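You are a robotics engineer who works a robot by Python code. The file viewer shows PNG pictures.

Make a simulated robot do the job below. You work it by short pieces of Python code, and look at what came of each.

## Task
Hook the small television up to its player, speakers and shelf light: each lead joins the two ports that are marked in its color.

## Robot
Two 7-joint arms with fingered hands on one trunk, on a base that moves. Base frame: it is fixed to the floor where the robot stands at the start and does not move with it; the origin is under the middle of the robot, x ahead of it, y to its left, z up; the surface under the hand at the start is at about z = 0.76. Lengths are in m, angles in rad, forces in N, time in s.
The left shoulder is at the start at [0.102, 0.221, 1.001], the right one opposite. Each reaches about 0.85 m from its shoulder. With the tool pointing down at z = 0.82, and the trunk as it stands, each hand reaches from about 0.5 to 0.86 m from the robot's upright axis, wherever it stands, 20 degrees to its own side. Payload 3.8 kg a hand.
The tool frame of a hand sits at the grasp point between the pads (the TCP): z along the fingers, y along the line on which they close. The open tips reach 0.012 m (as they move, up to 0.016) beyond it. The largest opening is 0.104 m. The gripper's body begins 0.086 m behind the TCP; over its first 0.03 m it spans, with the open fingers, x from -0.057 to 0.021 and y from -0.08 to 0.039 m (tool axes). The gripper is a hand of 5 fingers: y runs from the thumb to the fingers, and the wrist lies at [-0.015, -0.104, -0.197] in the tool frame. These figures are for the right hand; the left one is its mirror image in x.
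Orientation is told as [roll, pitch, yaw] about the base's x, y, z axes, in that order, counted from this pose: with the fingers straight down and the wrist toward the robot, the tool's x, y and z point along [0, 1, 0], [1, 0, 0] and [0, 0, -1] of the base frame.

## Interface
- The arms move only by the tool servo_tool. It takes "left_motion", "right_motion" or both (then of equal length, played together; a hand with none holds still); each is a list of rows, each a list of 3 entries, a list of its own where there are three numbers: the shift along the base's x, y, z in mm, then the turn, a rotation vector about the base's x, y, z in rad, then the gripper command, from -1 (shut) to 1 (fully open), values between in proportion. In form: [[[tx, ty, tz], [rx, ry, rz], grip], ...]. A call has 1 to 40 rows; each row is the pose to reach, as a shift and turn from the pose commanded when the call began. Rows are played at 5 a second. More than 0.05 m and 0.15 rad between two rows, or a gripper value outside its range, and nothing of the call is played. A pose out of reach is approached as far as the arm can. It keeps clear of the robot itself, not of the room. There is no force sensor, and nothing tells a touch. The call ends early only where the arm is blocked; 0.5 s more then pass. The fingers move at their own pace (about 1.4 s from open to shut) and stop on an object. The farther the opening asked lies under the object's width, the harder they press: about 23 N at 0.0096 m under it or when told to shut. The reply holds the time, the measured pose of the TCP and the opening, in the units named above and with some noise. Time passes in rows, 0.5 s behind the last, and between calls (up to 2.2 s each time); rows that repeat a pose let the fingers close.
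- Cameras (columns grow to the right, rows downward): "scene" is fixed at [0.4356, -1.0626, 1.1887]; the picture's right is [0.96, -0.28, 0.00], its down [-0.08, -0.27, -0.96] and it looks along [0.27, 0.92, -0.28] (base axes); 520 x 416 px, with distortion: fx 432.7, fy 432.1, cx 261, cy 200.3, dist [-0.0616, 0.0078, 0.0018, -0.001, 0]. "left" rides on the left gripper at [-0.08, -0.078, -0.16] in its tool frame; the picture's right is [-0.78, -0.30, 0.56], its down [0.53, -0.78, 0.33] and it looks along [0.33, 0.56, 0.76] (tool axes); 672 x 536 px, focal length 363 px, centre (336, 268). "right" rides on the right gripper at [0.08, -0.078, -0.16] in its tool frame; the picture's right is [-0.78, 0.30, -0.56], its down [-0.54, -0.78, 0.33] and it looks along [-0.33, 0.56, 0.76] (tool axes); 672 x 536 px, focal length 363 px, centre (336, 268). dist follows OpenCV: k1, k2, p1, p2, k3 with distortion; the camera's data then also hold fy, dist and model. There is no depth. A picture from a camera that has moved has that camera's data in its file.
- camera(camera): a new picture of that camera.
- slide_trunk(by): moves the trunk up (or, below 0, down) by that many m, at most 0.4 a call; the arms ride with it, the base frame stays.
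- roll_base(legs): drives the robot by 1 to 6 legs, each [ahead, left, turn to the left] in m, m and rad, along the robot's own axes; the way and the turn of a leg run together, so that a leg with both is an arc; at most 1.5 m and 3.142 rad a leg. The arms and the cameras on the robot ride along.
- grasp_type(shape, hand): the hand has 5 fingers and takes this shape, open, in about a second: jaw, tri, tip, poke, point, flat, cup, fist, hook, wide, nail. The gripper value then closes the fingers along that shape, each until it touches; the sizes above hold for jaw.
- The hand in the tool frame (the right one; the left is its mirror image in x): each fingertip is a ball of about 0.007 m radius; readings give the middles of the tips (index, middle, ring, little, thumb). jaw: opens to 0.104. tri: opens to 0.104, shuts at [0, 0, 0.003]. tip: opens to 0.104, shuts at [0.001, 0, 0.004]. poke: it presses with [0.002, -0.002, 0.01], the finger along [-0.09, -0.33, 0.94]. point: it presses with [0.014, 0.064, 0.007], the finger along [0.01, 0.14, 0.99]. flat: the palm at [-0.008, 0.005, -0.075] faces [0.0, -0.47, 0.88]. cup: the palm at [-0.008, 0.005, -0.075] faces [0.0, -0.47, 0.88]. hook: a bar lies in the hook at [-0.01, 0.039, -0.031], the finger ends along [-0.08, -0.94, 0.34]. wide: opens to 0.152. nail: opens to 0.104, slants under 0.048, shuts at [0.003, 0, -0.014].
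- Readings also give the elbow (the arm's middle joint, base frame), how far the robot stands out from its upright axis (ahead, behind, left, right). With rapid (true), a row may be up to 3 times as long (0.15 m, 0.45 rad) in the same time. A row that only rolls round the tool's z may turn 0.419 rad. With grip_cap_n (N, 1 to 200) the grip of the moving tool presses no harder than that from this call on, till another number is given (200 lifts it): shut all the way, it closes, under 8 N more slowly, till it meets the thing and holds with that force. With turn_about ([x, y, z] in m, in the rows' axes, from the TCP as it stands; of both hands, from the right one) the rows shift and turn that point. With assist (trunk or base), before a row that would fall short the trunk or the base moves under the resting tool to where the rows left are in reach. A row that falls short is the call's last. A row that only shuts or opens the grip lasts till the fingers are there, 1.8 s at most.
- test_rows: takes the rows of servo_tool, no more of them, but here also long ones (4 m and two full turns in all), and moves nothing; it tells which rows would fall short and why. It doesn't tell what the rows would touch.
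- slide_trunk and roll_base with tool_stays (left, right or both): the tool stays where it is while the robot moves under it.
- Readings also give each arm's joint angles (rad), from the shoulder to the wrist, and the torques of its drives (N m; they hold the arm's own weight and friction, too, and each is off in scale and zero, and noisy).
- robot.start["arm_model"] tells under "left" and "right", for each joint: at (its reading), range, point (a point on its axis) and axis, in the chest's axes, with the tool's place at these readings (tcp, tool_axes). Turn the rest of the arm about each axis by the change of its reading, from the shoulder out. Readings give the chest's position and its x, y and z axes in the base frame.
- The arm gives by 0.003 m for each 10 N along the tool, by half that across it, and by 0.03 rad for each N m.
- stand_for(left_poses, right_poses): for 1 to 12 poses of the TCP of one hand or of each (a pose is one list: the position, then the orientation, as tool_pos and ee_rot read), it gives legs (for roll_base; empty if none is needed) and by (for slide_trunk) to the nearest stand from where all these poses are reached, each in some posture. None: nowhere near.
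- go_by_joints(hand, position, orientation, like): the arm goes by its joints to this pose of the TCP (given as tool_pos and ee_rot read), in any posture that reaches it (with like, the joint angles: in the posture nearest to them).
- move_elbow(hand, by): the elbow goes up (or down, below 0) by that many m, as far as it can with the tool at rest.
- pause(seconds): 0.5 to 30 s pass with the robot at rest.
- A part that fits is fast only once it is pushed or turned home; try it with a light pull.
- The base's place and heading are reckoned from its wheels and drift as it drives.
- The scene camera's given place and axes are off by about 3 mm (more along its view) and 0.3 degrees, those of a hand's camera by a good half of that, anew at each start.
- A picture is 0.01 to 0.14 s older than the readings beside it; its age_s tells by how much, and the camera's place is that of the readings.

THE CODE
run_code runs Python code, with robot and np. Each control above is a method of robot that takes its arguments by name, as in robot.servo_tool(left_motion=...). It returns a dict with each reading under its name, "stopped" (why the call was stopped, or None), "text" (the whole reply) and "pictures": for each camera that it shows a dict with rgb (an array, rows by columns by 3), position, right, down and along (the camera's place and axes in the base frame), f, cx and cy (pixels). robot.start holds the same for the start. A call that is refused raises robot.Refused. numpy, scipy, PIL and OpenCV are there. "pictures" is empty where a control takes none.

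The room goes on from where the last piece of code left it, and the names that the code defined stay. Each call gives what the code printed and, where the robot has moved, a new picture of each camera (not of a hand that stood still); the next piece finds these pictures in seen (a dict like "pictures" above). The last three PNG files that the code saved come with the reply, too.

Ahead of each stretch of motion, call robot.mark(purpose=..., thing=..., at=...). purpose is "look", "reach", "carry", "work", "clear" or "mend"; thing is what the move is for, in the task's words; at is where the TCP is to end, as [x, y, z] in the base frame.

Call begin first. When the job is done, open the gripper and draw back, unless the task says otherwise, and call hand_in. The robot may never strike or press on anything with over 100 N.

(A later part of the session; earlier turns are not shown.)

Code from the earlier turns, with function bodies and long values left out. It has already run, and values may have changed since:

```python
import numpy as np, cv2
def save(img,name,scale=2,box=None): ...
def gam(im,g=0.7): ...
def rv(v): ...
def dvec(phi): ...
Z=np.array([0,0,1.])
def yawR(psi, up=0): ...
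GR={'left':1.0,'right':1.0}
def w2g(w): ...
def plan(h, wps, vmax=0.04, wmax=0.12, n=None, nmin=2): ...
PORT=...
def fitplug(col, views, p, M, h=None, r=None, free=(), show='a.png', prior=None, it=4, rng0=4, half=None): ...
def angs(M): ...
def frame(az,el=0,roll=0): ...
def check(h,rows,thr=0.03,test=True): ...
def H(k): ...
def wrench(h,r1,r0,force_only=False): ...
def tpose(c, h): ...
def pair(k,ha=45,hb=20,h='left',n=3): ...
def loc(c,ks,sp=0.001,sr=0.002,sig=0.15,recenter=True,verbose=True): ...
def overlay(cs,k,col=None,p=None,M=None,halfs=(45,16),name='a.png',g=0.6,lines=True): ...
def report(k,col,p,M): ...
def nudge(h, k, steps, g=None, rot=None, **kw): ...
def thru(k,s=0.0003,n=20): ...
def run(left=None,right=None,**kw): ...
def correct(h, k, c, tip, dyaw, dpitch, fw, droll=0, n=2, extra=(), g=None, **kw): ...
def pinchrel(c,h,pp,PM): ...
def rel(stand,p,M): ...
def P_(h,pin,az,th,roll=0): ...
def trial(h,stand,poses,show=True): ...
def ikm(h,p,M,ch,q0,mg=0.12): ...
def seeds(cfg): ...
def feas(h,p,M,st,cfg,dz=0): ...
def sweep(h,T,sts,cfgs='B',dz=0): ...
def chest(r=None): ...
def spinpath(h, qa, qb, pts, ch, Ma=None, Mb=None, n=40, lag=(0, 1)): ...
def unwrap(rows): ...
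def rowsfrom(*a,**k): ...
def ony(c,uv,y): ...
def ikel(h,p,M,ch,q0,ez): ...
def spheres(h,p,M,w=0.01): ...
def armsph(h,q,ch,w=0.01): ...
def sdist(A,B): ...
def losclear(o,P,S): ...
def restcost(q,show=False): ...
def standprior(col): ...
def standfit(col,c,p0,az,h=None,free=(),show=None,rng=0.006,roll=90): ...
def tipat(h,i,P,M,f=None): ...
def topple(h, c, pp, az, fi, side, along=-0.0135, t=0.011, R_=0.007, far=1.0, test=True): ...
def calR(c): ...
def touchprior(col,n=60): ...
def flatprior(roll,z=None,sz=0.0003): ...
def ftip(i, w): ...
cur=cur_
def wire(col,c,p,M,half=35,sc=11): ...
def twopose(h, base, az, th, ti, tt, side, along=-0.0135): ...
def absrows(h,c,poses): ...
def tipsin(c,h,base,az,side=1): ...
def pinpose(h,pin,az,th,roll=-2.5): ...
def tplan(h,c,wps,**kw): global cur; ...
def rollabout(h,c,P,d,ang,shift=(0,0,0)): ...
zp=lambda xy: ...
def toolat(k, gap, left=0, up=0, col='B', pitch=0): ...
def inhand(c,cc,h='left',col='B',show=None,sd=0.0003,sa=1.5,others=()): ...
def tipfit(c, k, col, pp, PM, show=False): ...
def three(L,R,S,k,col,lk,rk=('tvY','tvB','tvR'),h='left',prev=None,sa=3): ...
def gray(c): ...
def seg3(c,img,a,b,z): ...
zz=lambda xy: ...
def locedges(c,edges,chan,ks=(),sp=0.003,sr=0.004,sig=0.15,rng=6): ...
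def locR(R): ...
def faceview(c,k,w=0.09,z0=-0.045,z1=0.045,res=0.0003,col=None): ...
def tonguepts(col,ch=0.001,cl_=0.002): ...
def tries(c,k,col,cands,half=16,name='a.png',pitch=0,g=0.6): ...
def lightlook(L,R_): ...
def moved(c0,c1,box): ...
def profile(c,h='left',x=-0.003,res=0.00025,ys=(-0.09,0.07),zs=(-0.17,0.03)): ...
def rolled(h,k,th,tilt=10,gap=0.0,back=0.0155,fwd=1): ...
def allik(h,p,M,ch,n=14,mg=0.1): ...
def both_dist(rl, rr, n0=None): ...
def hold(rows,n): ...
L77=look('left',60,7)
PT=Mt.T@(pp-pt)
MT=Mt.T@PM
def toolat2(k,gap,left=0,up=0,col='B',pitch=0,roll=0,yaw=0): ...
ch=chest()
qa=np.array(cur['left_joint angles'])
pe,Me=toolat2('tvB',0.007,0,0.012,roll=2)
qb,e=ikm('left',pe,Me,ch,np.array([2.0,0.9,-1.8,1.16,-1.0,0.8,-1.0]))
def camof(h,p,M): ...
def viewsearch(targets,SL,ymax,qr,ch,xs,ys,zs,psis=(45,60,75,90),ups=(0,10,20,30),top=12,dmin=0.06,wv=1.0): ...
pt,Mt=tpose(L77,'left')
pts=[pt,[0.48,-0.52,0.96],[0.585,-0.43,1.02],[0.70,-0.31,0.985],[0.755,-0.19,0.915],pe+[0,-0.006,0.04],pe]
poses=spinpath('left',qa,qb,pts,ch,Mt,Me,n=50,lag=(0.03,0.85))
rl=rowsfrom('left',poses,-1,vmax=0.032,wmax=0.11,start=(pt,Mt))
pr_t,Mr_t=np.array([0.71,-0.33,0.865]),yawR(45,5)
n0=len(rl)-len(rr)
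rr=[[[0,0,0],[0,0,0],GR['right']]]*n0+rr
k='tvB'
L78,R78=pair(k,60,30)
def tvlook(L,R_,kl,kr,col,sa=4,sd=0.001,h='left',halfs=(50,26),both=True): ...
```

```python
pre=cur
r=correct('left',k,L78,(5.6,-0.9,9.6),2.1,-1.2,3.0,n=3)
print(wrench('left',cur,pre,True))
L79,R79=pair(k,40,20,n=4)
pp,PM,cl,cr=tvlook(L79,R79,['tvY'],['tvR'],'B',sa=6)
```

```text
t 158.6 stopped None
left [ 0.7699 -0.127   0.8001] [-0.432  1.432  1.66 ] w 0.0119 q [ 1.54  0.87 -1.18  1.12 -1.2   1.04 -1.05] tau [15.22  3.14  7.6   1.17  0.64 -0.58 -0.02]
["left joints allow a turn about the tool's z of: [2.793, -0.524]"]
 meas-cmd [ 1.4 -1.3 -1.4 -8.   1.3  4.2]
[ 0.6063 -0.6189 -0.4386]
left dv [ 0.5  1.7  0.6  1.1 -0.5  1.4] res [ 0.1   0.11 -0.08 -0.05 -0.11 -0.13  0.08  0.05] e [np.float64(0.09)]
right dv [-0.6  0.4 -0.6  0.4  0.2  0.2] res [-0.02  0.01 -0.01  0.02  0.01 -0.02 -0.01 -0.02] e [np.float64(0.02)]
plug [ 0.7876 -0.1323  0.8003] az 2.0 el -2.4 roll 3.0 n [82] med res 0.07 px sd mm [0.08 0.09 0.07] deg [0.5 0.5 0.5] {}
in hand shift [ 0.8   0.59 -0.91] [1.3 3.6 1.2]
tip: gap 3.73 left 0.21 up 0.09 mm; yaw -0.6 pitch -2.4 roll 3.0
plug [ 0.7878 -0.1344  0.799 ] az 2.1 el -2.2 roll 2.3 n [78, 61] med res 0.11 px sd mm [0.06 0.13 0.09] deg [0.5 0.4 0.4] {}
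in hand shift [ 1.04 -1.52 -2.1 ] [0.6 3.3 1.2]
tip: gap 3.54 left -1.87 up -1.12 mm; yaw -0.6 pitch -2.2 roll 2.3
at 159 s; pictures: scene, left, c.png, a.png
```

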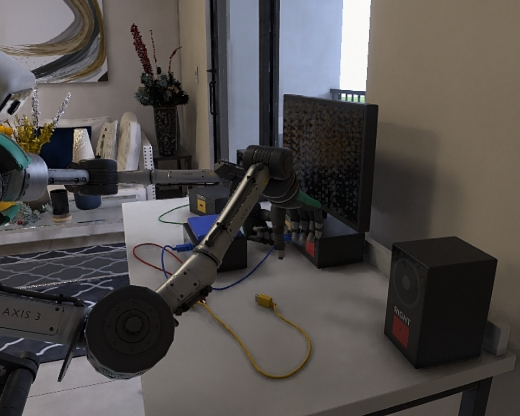

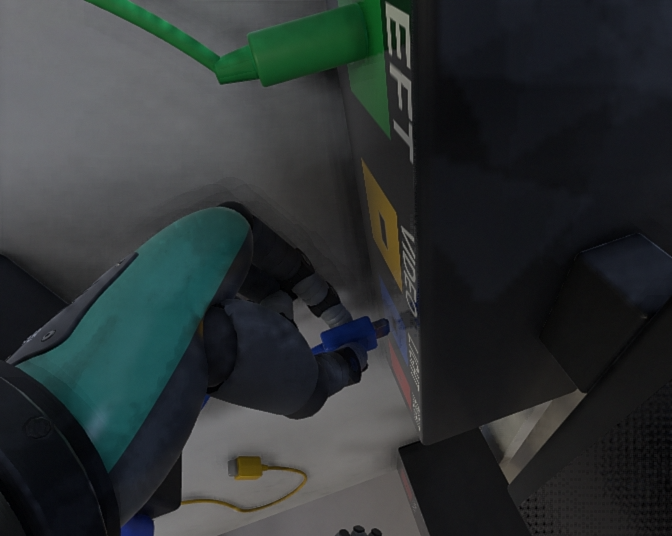

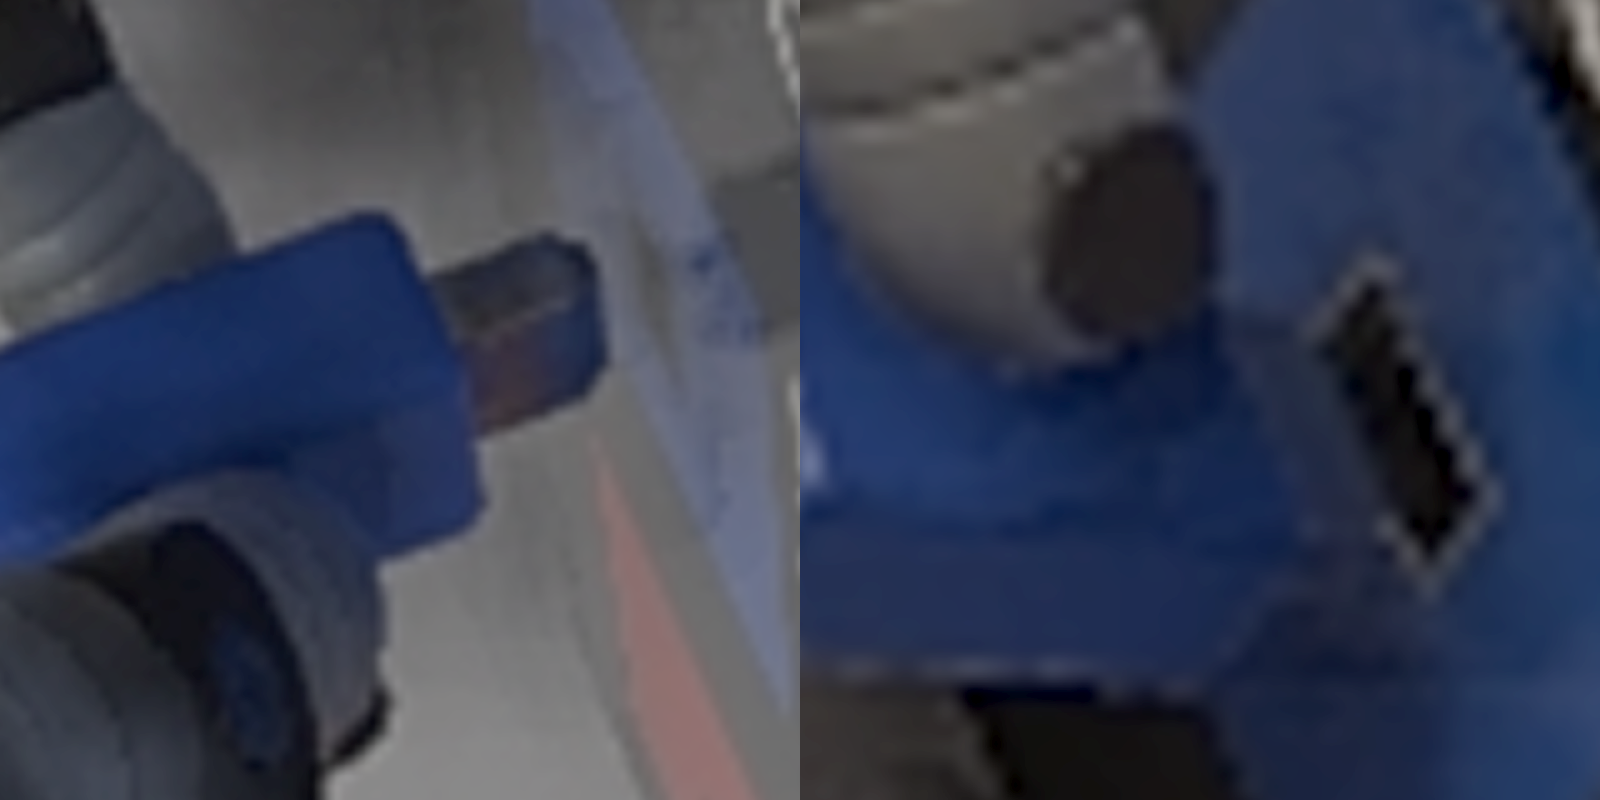

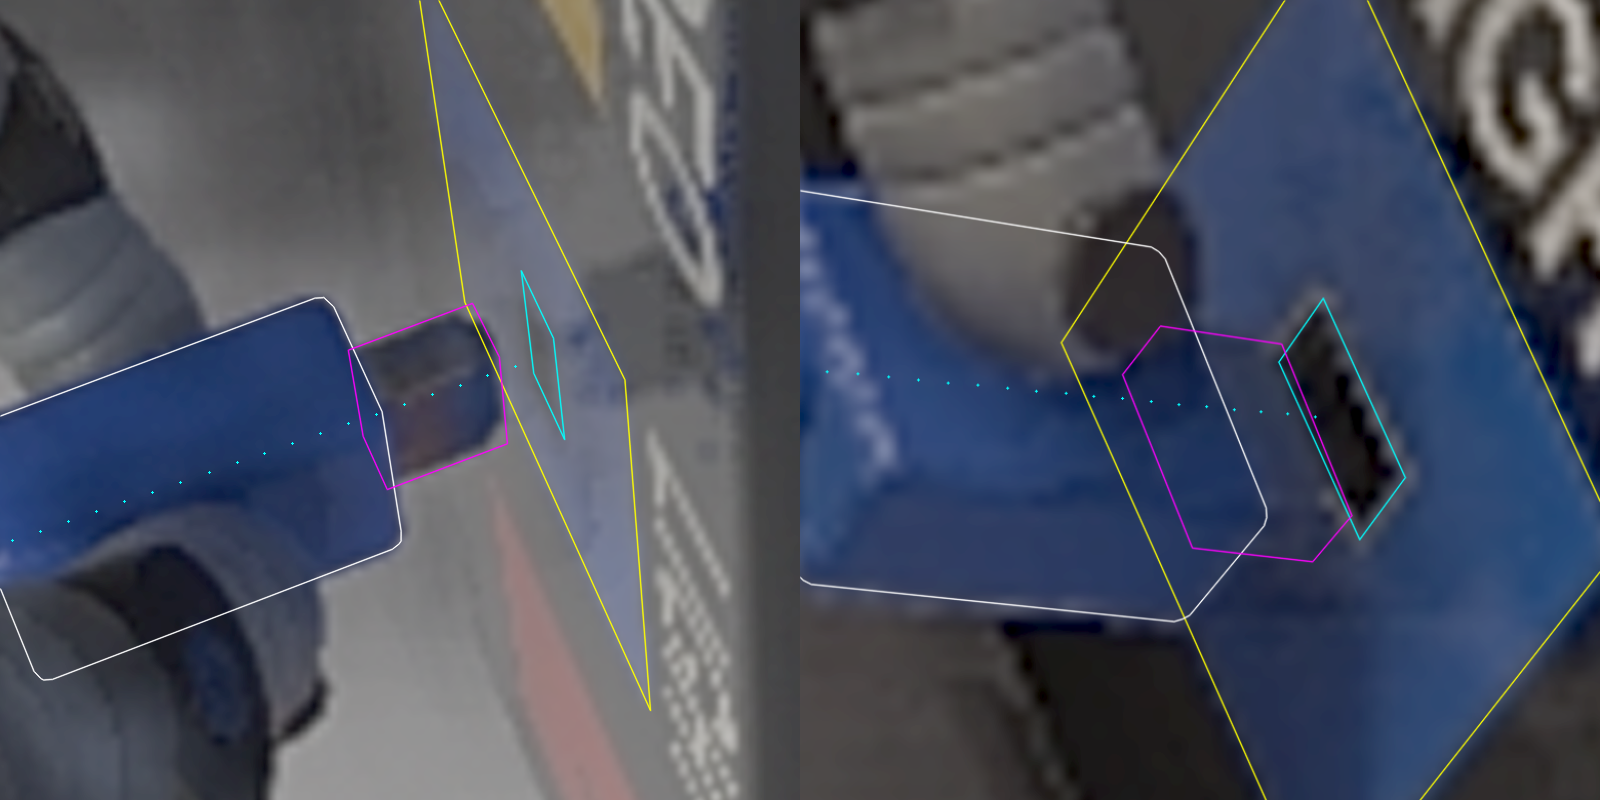

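```python
robot.mark(purpose='work',thing='blue lead plug into the TV',at=[0.783,-0.126,0.801])
pre=cur
r=nudge('left',k,[(1.2,1.6,0.9),(3.2,1.6,0.9),(5.5,1.6,0.9)])
print(wrench('left',cur,pre,True))
L80,R80=pair(k,40,20,n=4)
pp,PM,cl,cr=tvlook(L80,R80,['tvY'],['tvR'],'B',sa=6)
```

```text
t 159.6 stopped None
left [ 0.7757 -0.1253  0.8006] [-0.428  1.431  1.665] w 0.0123 q [ 1.55  0.85 -1.18  1.08 -1.19  1.05 -1.06] tau [16.36  1.83  8.43  1.32  0.66 -0.74  0.03]
["left joints allow a turn about the tool's z of: [2.618, -0.524]"]
 meas-cmd [ 1.8 -1.5 -1.8 -7.   2.   5.2]
[-0.9928  0.5755 -0.5834]
left dv [-0.4  1.8  0.8  1.4  1.3  1.2] res [ 0.05  0.17 -0.05 -0.06 -0.05 -0.21  0.07  0.05] e [np.float64(0.08)]
right dv [-0.7  0.4 -0.5  0.2 -0.1  0.3] res [-0.01  0.02 -0.01  0.01  0.02 -0.03  0.01 -0.03] e [np.float64(0.02)]
plug [ 0.7914 -0.1296  0.8019] az 1.6 el -1.3 roll 2.7 n [95] med res 0.05 px sd mm [0.09 0.09 0.08] deg [0.6 0.5 0.7] {}
in hand shift [ 0.26  0.48 -0.82] [1.  2.4 0.8]
tip: gap -0.23 left 2.73 up 1.82 mm; yaw -1.0 pitch -1.3 roll 2.7
plug [ 0.7917 -0.1324  0.8002] az 1.2 el -1.3 roll 2.2 n [55, 59] med res 0.12 px sd mm [0.08 0.19 0.13] deg [0.7 0.4 0.6] {}
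in hand shift [ 0.48 -2.43 -2.43] [0.5 2.4 0.4]
tip: gap -0.38 left -0.21 up 0.12 mm; yaw -1.4 pitch -1.3 roll 2.2
at 160 s; pictures: scene, left, c.png, a.png
```

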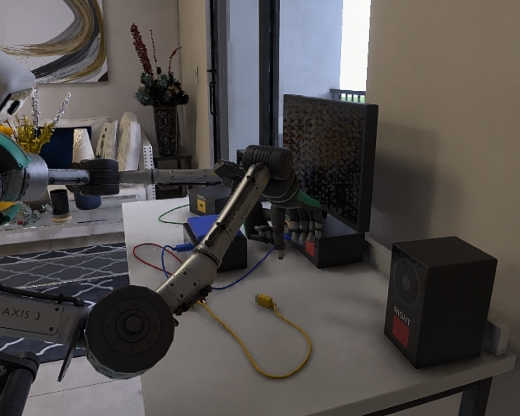

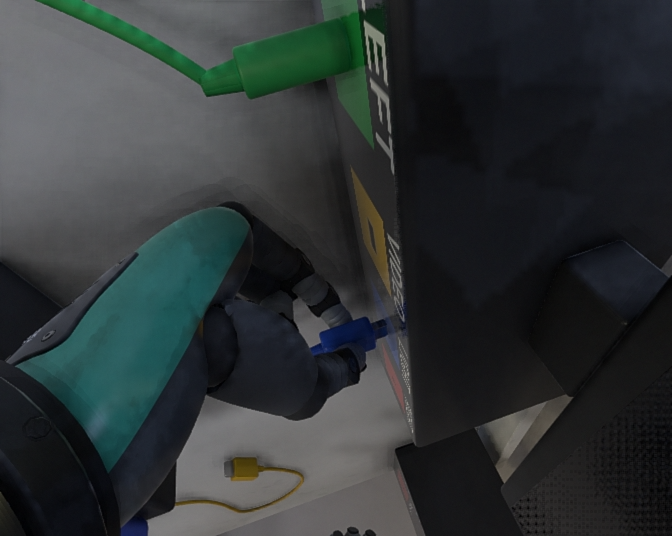

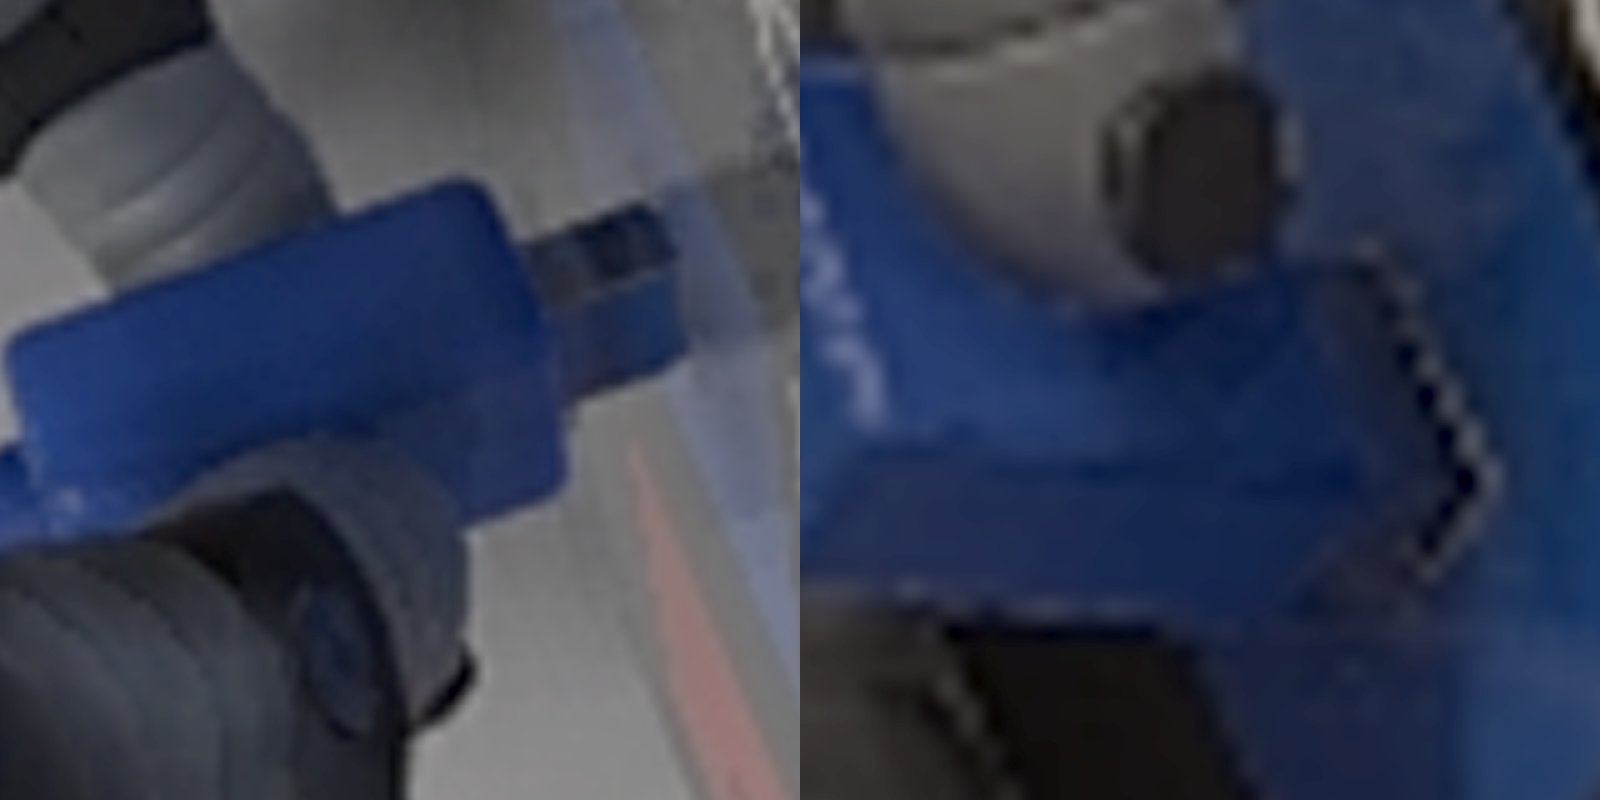

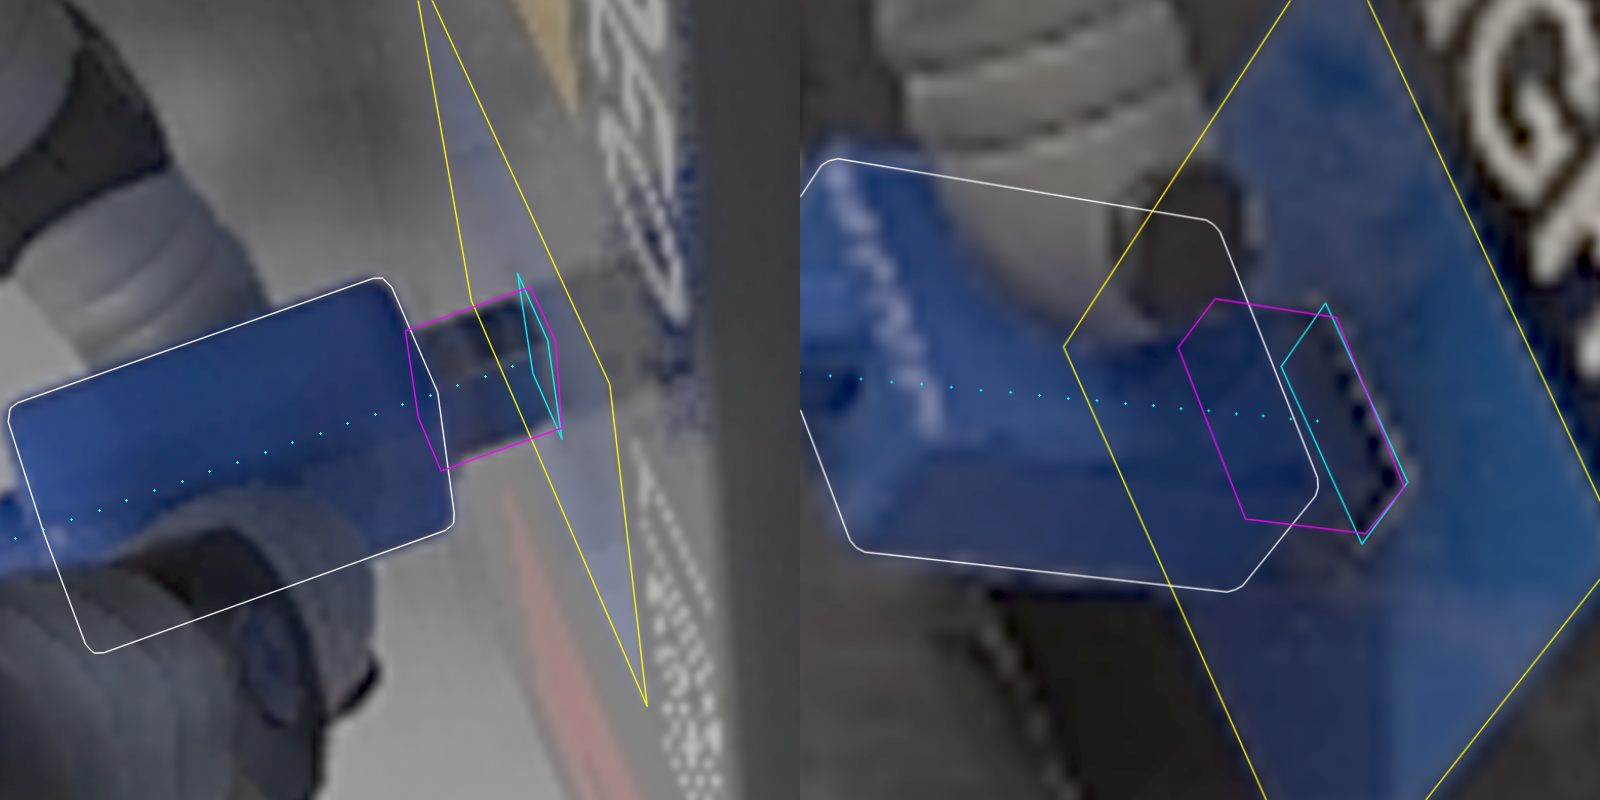

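```python
r=nudge('left',k,[(2,0,0),(4.5,0,0),(7,0,0)])
print(wrench('left',cur,pre,True))
L81,R81=pair(k,40,20,n=4)
pp,PM,cl,cr=tvlook(L81,R81,['tvY'],['tvR'],'B',sa=6)
print(moved(R79,R81,(280,140,360,230)))
```

```text
t 160.6 stopped None
left [ 0.7797 -0.1227  0.8001] [-0.413  1.43   1.679] w 0.0127 q [ 1.56  0.82 -1.18  1.03 -1.19  1.07 -1.09] tau [18.49  2.28  9.68  0.79  0.57 -2.42  0.27]
["left joints allow a turn about the tool's z of: [2.618, -0.349]"]
 meas-cmd [-1.2  0.8 -2.3 -6.2  4.1  4.4]
[-9.4294  0.6385 -1.1624]
left dv [-0.2  1.5  0.1  1.8  1.7  1.4] res [ 0.1   0.13 -0.09 -0.02 -0.1  -0.17  0.11  0.01] e [np.float64(0.07)]
right dv [-0.7  0.5 -0.4  0.4  0.   0.5] res [-0.01  0.02  0.01  0.02  0.02 -0.03 -0.01 -0.03] e [np.float64(0.02)]
plug [ 0.7931 -0.1291  0.8014] az -1.0 el 2.3 roll 3.7 n [62] med res 0.07 px sd mm [0.07 0.09 0.08] deg [0.7 0.6 0.7] {}
in hand shift [-2.58 -0.01 -0.5 ] [ 1.9 -1.5 -1.5]
tip: gap -1.92 left 2.67 up 1.89 mm; yaw -3.6 pitch 2.3 roll 3.7
plug [ 0.7934 -0.1319  0.7997] az -0.3 el 2.9 roll 3.1 n [58, 55] med res 0.10 px sd mm [0.07 0.2  0.14] deg [0.8 0.5 0.5] {}
in hand shift [-2.34 -2.86 -2.13] [ 1.3 -2.1 -0.8]
tip: gap -2.09 left -0.04 up 0.29 mm; yaw -3.0 pitch 2.9 roll 3.1
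[-0.32  0.22]
at 161 s; pictures: scene, left, c.png, a.png
```

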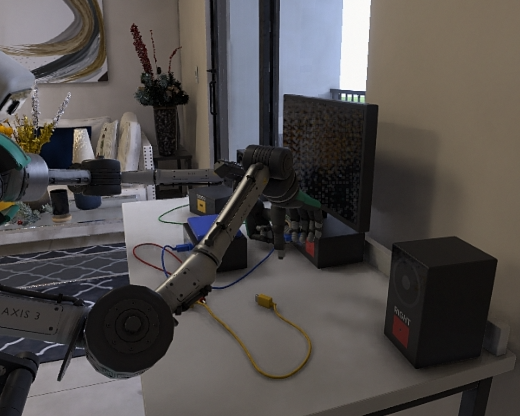

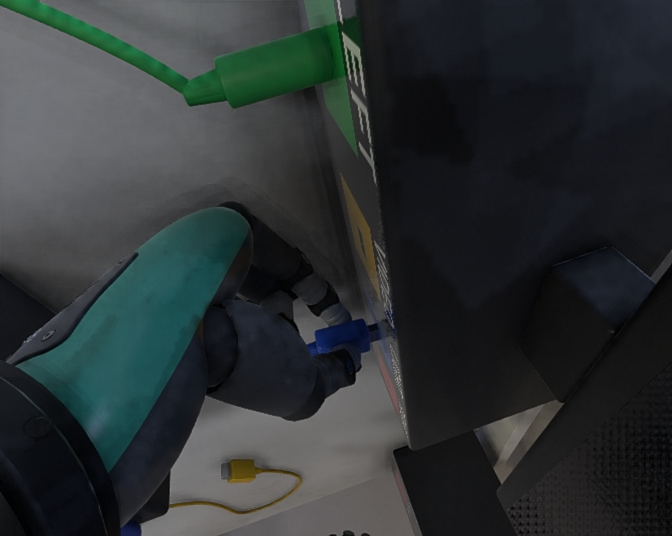

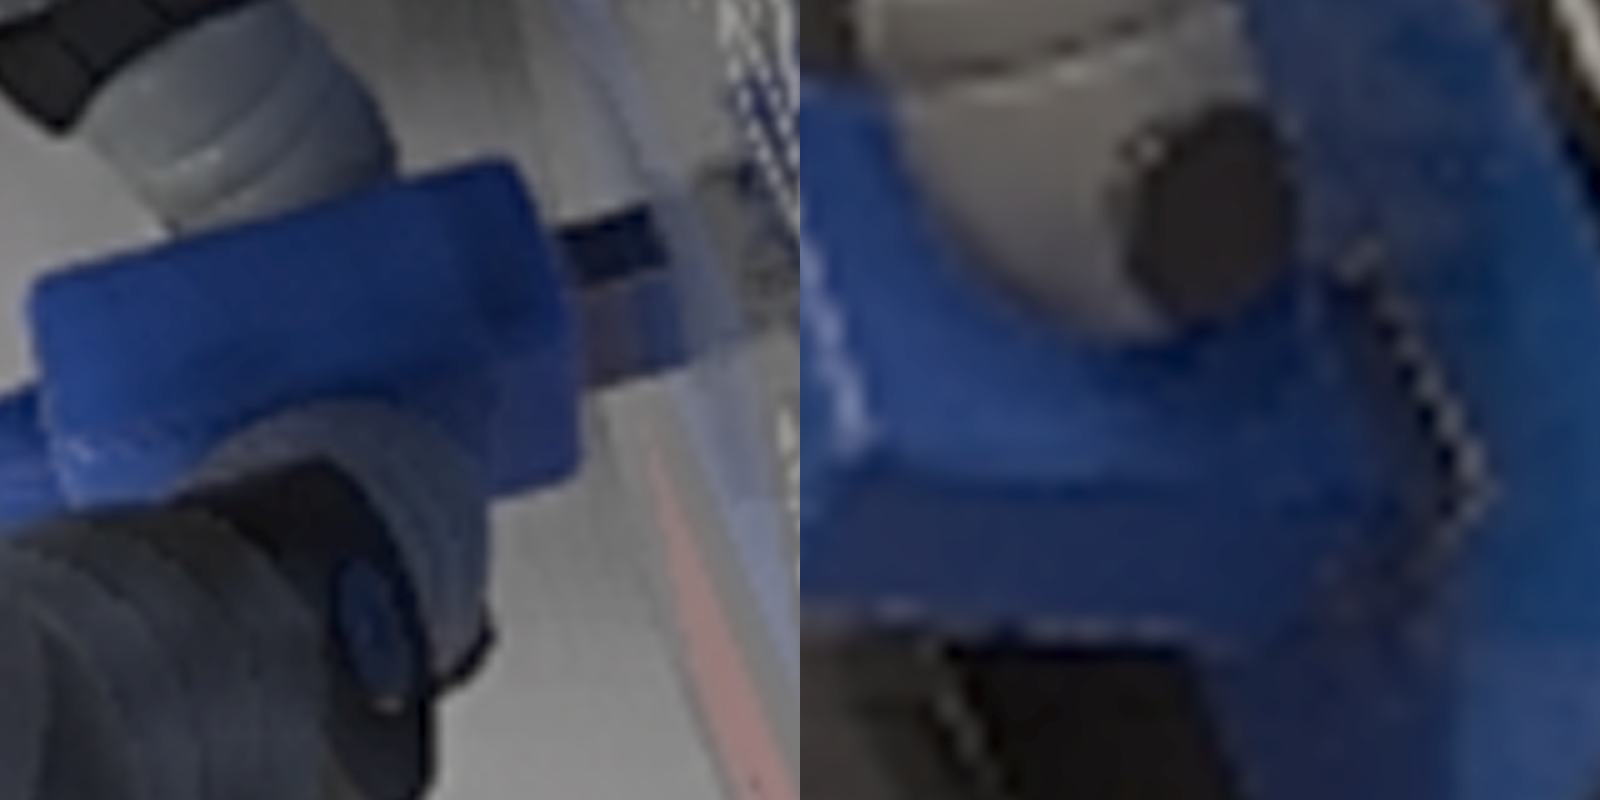

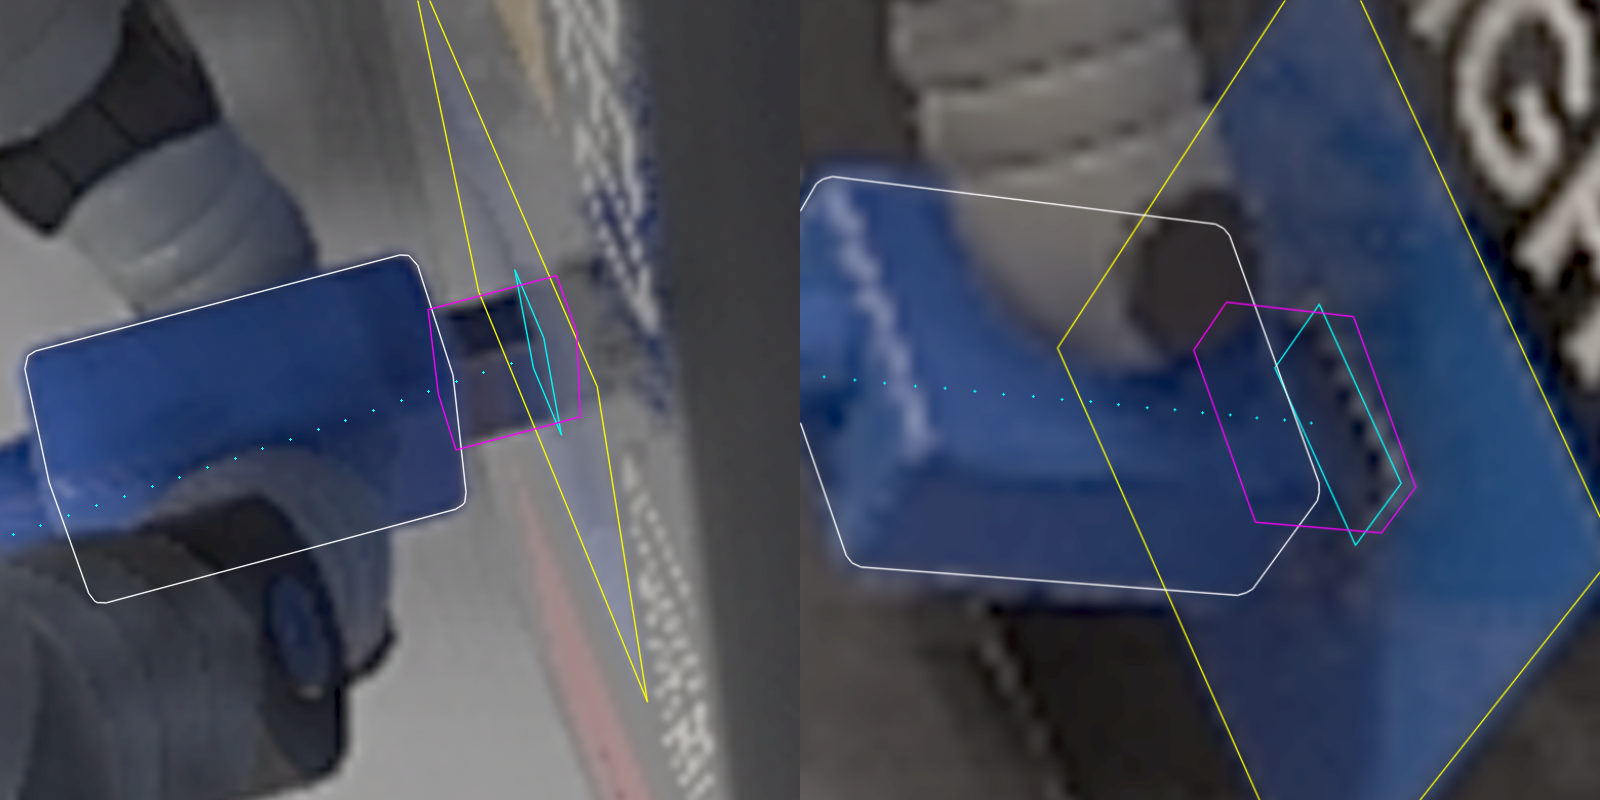

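```python
r=nudge('left',k,[(1.5,-1.0,0.9),(3.8,-1.3,1.1),(6,-1.3,1.1)])
print(wrench('left',cur,pre,True))
L82,R82=pair(k,40,20,n=4)
pp,PM,cl,cr=tvlook(L82,R82,['tvY'],['tvR'],'B',sa=6)
print(moved(R79,R82,(280,140,360,230)))
```

```text
t 161.7 stopped None
left [ 0.7885 -0.1259  0.8007] [-0.42   1.428  1.672] w 0.0124 q [ 1.57  0.79 -1.17  0.99 -1.19  1.08 -1.1 ] tau [17.36  2.1   8.21  2.    0.73 -1.53  0.09]
["left joints allow a turn about the tool's z of: [2.618, -0.349]"]
 meas-cmd [ 1.5 -1.4 -2.8 -4.1  3.4  4.3]
[-5.3336  1.8818 -0.3268]
left dv [-0.4  1.   2.8  1.7  1.6  2.2] res [ 0.15  0.24 -0.11  0.04 -0.09 -0.28  0.21 -0.02] e [np.float64(0.15)]
right dv [-0.6  0.4 -0.5  0.3  0.1  0.1] res [-0.01  0.03 -0.01 -0.    0.01 -0.04  0.01 -0.01] e [np.float64(0.02)]
plug [ 0.8035 -0.1324  0.8012] az 0.6 el 0.9 roll 1.6 n [0] med res 0.00 px sd mm [14.9   7.76 12.95] deg [2. 2. 2.] {}
in hand shift [0. 0. 0.] [0. 0. 0.]
tip: gap -12.16 left -0.85 up 1.55 mm; yaw -2.1 pitch 0.9 roll 1.6
plug [ 0.7849 -0.1373  0.8071] az -1.3 el -1.0 roll 2.3 n [0, 28] med res 0.06 px sd mm [20.08  1.98  2.81] deg [2.  1.9 1.8] {}
in hand shift [-18.48  -4.47   6.28] [ 0.6  1.8 -1.9]
tip: gap 6.58 left -5.11 up 7.13 mm; yaw -3.9 pitch -1.0 roll 2.3
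[-0.44  0.42]
at 162 s; pictures: scene, left, c.png, a.png
```

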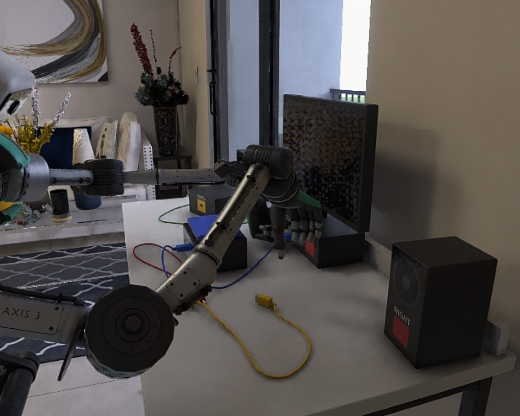

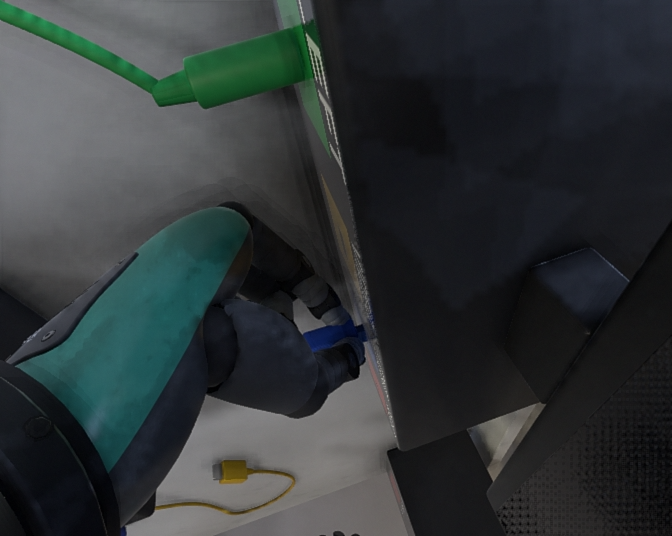

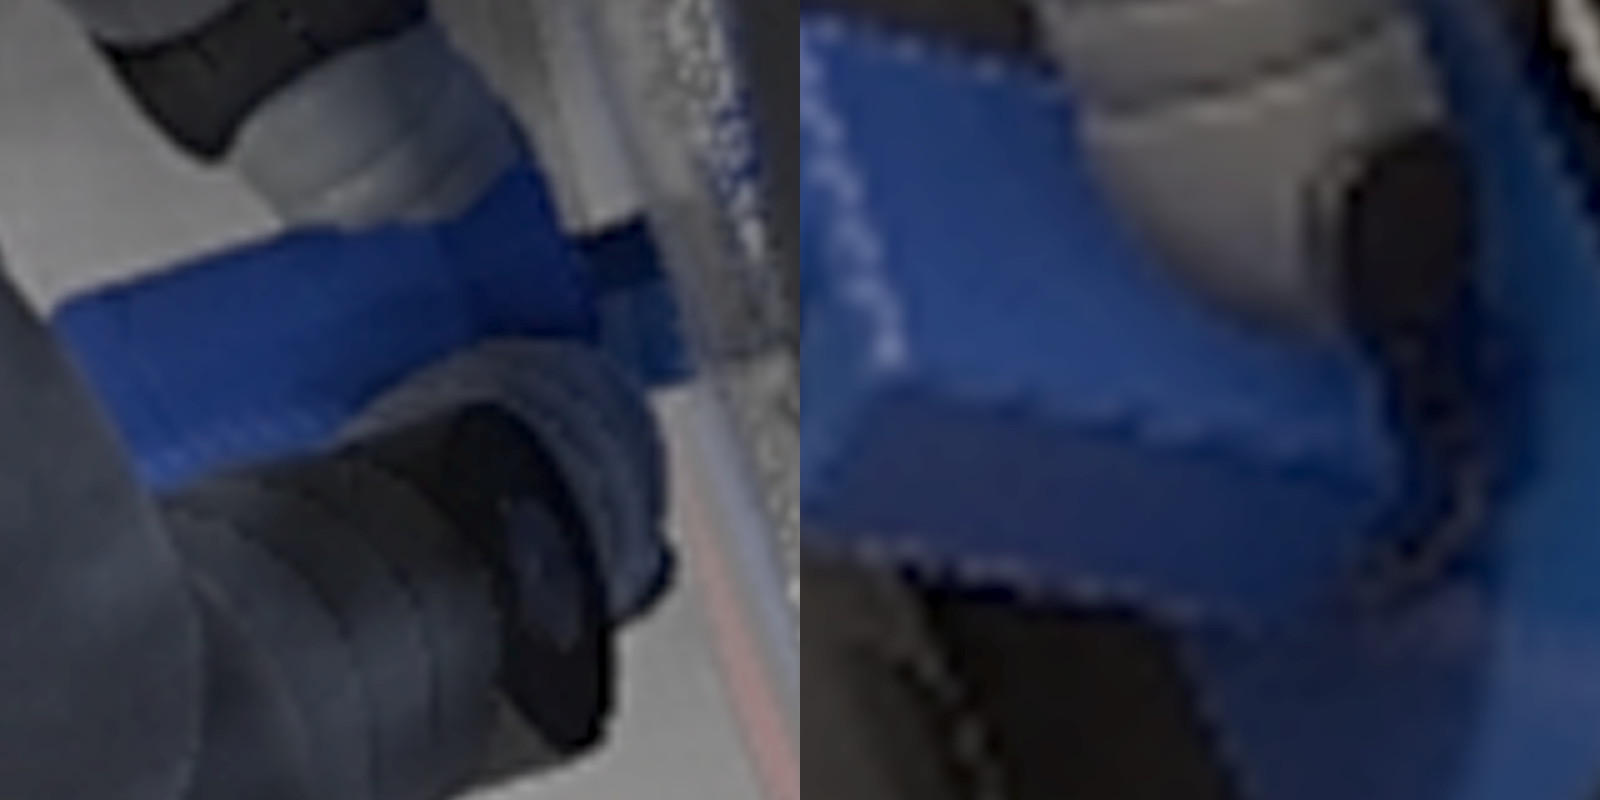

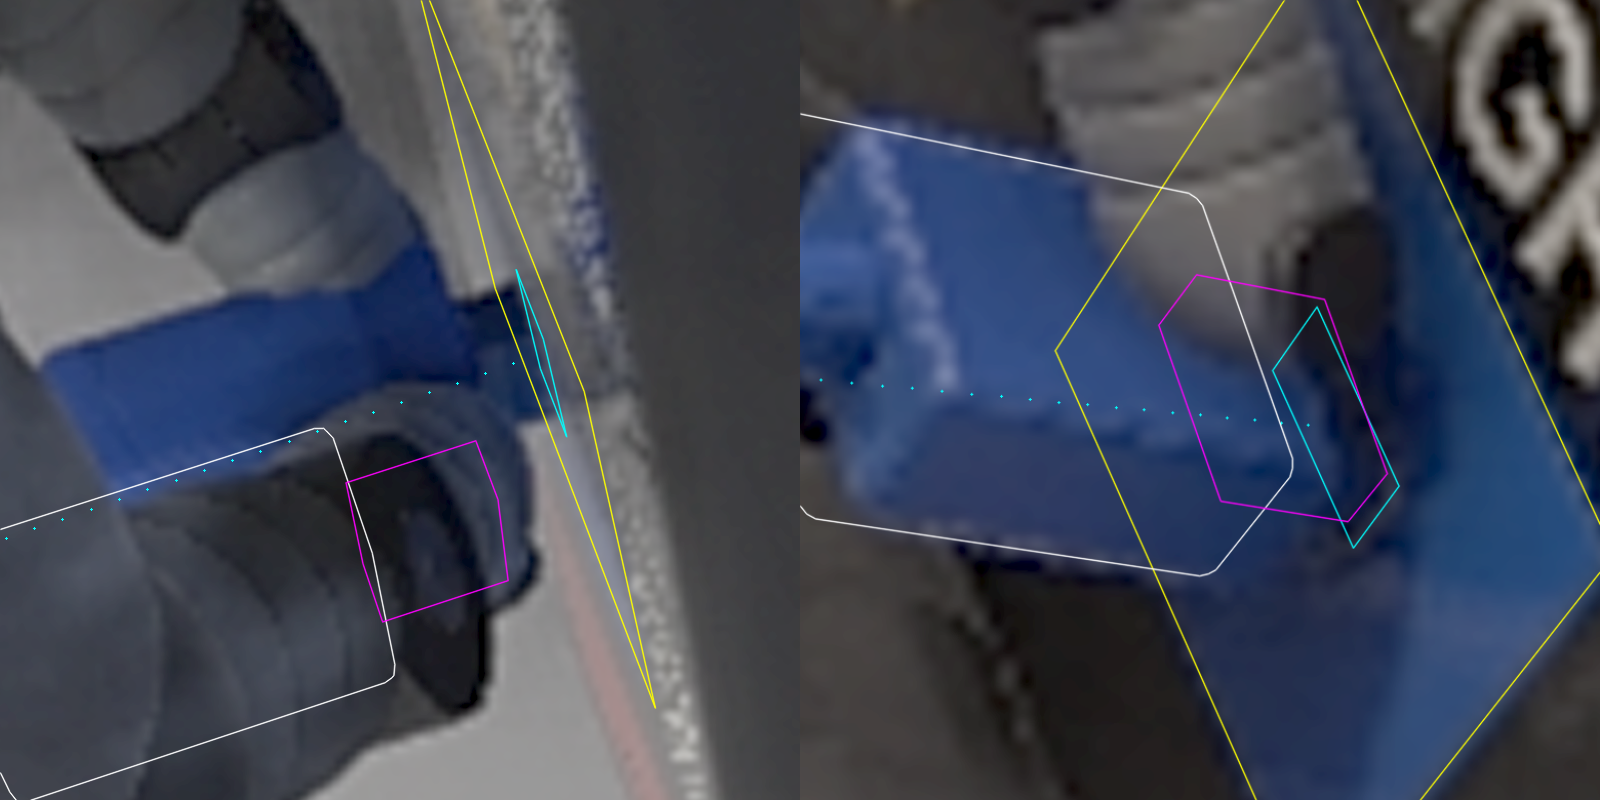

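```python
M_=frame(PORT[k][1]-5,0,0); p_=H(k)-0.0055*M_[:,0]
pp,PM=fitplug('B',[cl,cr],p_,M_,'left',cur,show=None,prior=thru(k),rng0=3); report(k,'B',pp,PM); pinchrel(L82,'left',pp,PM)
overlay([cl,cr],k,'B',pp,PM,halfs=(50,33),name='a.png'); print(cur['left_fingertips'])
save(gam(R82['rgb']),'b.png',6,(130,10,330,190))
```

```text
plug [ 0.7953 -0.1315  0.7999] az -5.8 el -0.6 roll 7.1 n [10, 68] med res 0.07 px sd mm [0.28 0.15 0.09] deg [2.2 0.6 0.5] {}
tip: gap -3.99 left -0.58 up -0.06 mm; yaw -8.4 pitch -0.6 roll 7.1
pinch in the plug frame [-6.9  0.2 -1.3] tips [[-6.5, 2.3, -8.6], [-6.4, 3.1, 8.3]]
[[-0.0016, 0.0073, 0.0022], [0.008, -0.0021, -0.0588], [0.0246, -0.0031, -0.0662], [0.037, -0.0068, -0.0702], [-0.0021, -0.0096, 0.0012]]
at 162 s; pictures: a.png, b.png
```

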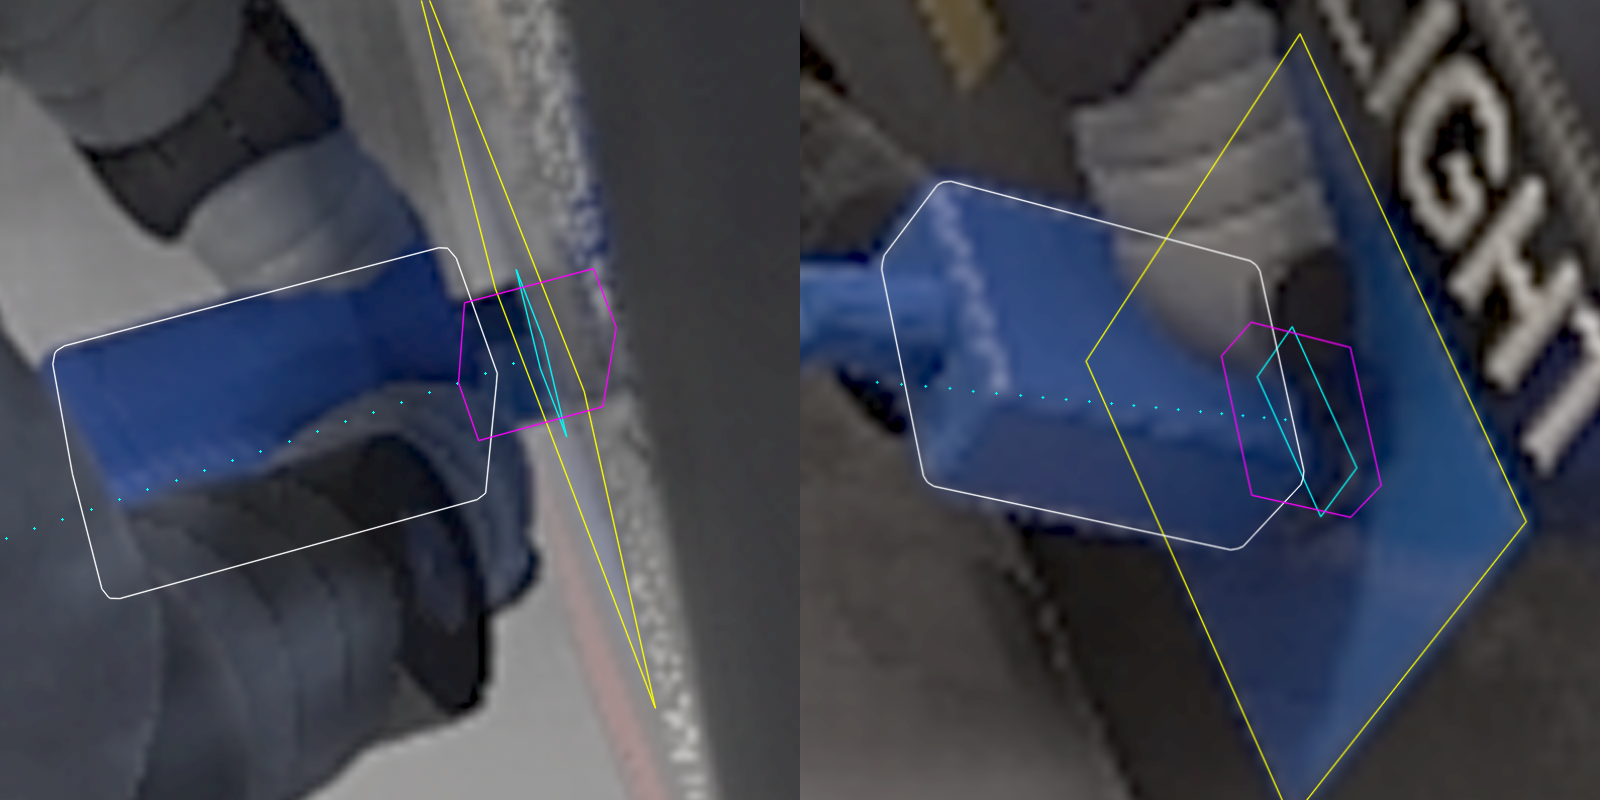

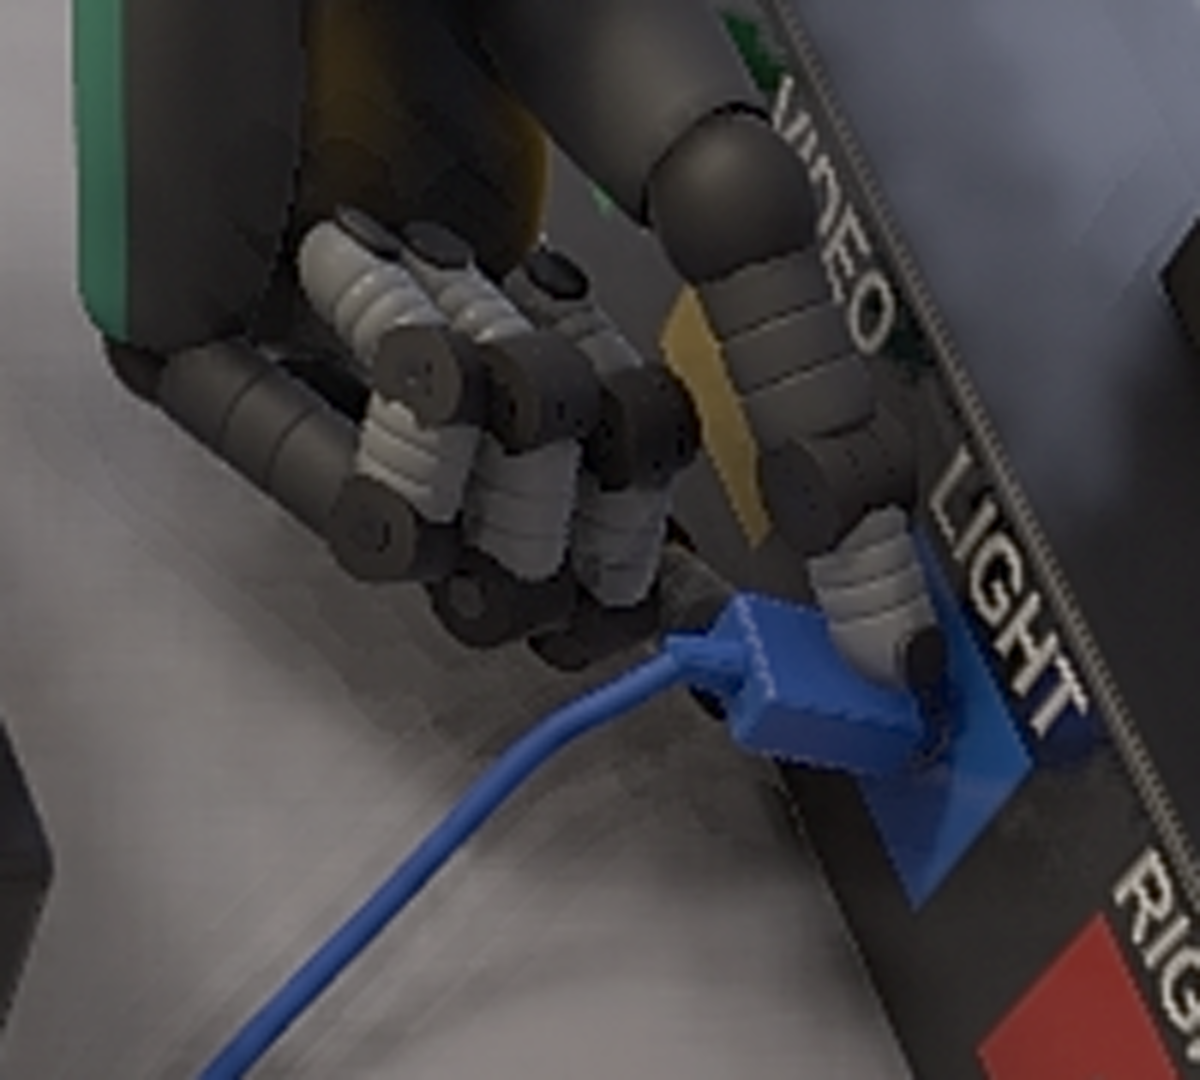

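```python
robot.mark(purpose='mend',thing='blue lead plug in the TV: new hold after the pinch slid',at=[0.774,-0.127,0.802])
d=dvec(PORT[k][1]); u=dvec(PORT[k][1]+90)
f=lambda a,b,c,g:[[float(x) for x in d*a+u*b+Z*c],[0,0,0],g]
r=run(left=[f(-2,0,0.5,w2g(0.017)),f(-3,0,1.5,w2g(0.017)),f(-8,0,1.5,w2g(0.017)),f(-13,0,1.5,w2g(0.017))])
print(wrench('left',cur,pre,True),cur['left_fingertips'])
L83,R83=pair(k,45,25,n=4)
cl=loc(L83,['tvY'],sp=0.003,sr=0.004); cr=loc(R83,['tvR'],sp=0.003,sr=0.004)
M_=frame(PORT[k][1],0,0); p_=H(k)-0.0055*M_[:,0]
pp,PM=fitplug('B',[cl,cr],p_,M_,'left',cur,show=None,prior=thru(k),rng0=5,it=5); report(k,'B',pp,PM); pinchrel(L83,'left',pp,PM)
overlay([cl,cr],k,'B',pp,PM,halfs=(50,33),name='a.png')
```

```text
t 163.1 stopped None
left [ 0.7754 -0.1273  0.8038] [-0.434  1.431  1.661] w 0.0155 q [ 1.55  0.85 -1.17  1.09 -1.2   1.05 -1.06] tau [14.97  2.11  7.11  1.5   0.71 -0.24  0.  ]
["left joints allow a turn about the tool's z of: [2.793, -0.524]"]
 meas-cmd [ 1.4 -2.2 -1.2 -7.   1.1  7.2]
[0.959  1.0046 0.7044] [[-0.0006, 0.0107, 0.0033], [0.008, -0.0021, -0.0588], [0.0246, -0.0031, -0.0662], [0.037, -0.0068, -0.0702], [-0.0021, -0.0125, 0.0021]]
left dv [-0.5  2.6  0.4  1.5  0.9  1.3] res [ 0.06  0.11 -0.06 -0.03 -0.06 -0.13  0.06  0.03] e [np.float64(0.08)]
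right dv [-0.8 -0.  -0.8  0.3  0.3  0.6] res [-0.02  0.03  0.01  0.02  0.01 -0.03 -0.02 -0.03] e [np.float64(0.02)]
plug [ 0.7943 -0.1323  0.8006] az -0.7 el -6.1 roll -1.1 n [65, 54] med res 0.12 px sd mm [0.06 0.16 0.07] deg [0.7 0.3 0.4] {}
tip: gap -2.92 left -0.52 up -0.21 mm; yaw -3.3 pitch -6.1 roll -1.1
pinch in the plug frame [-17.7   2.1   0. ] tips [[-16.4, 4.2, -10.4], [-17.8, 2.3, 12.8]]
at 163 s; pictures: scene, left, c.png, a.png
```

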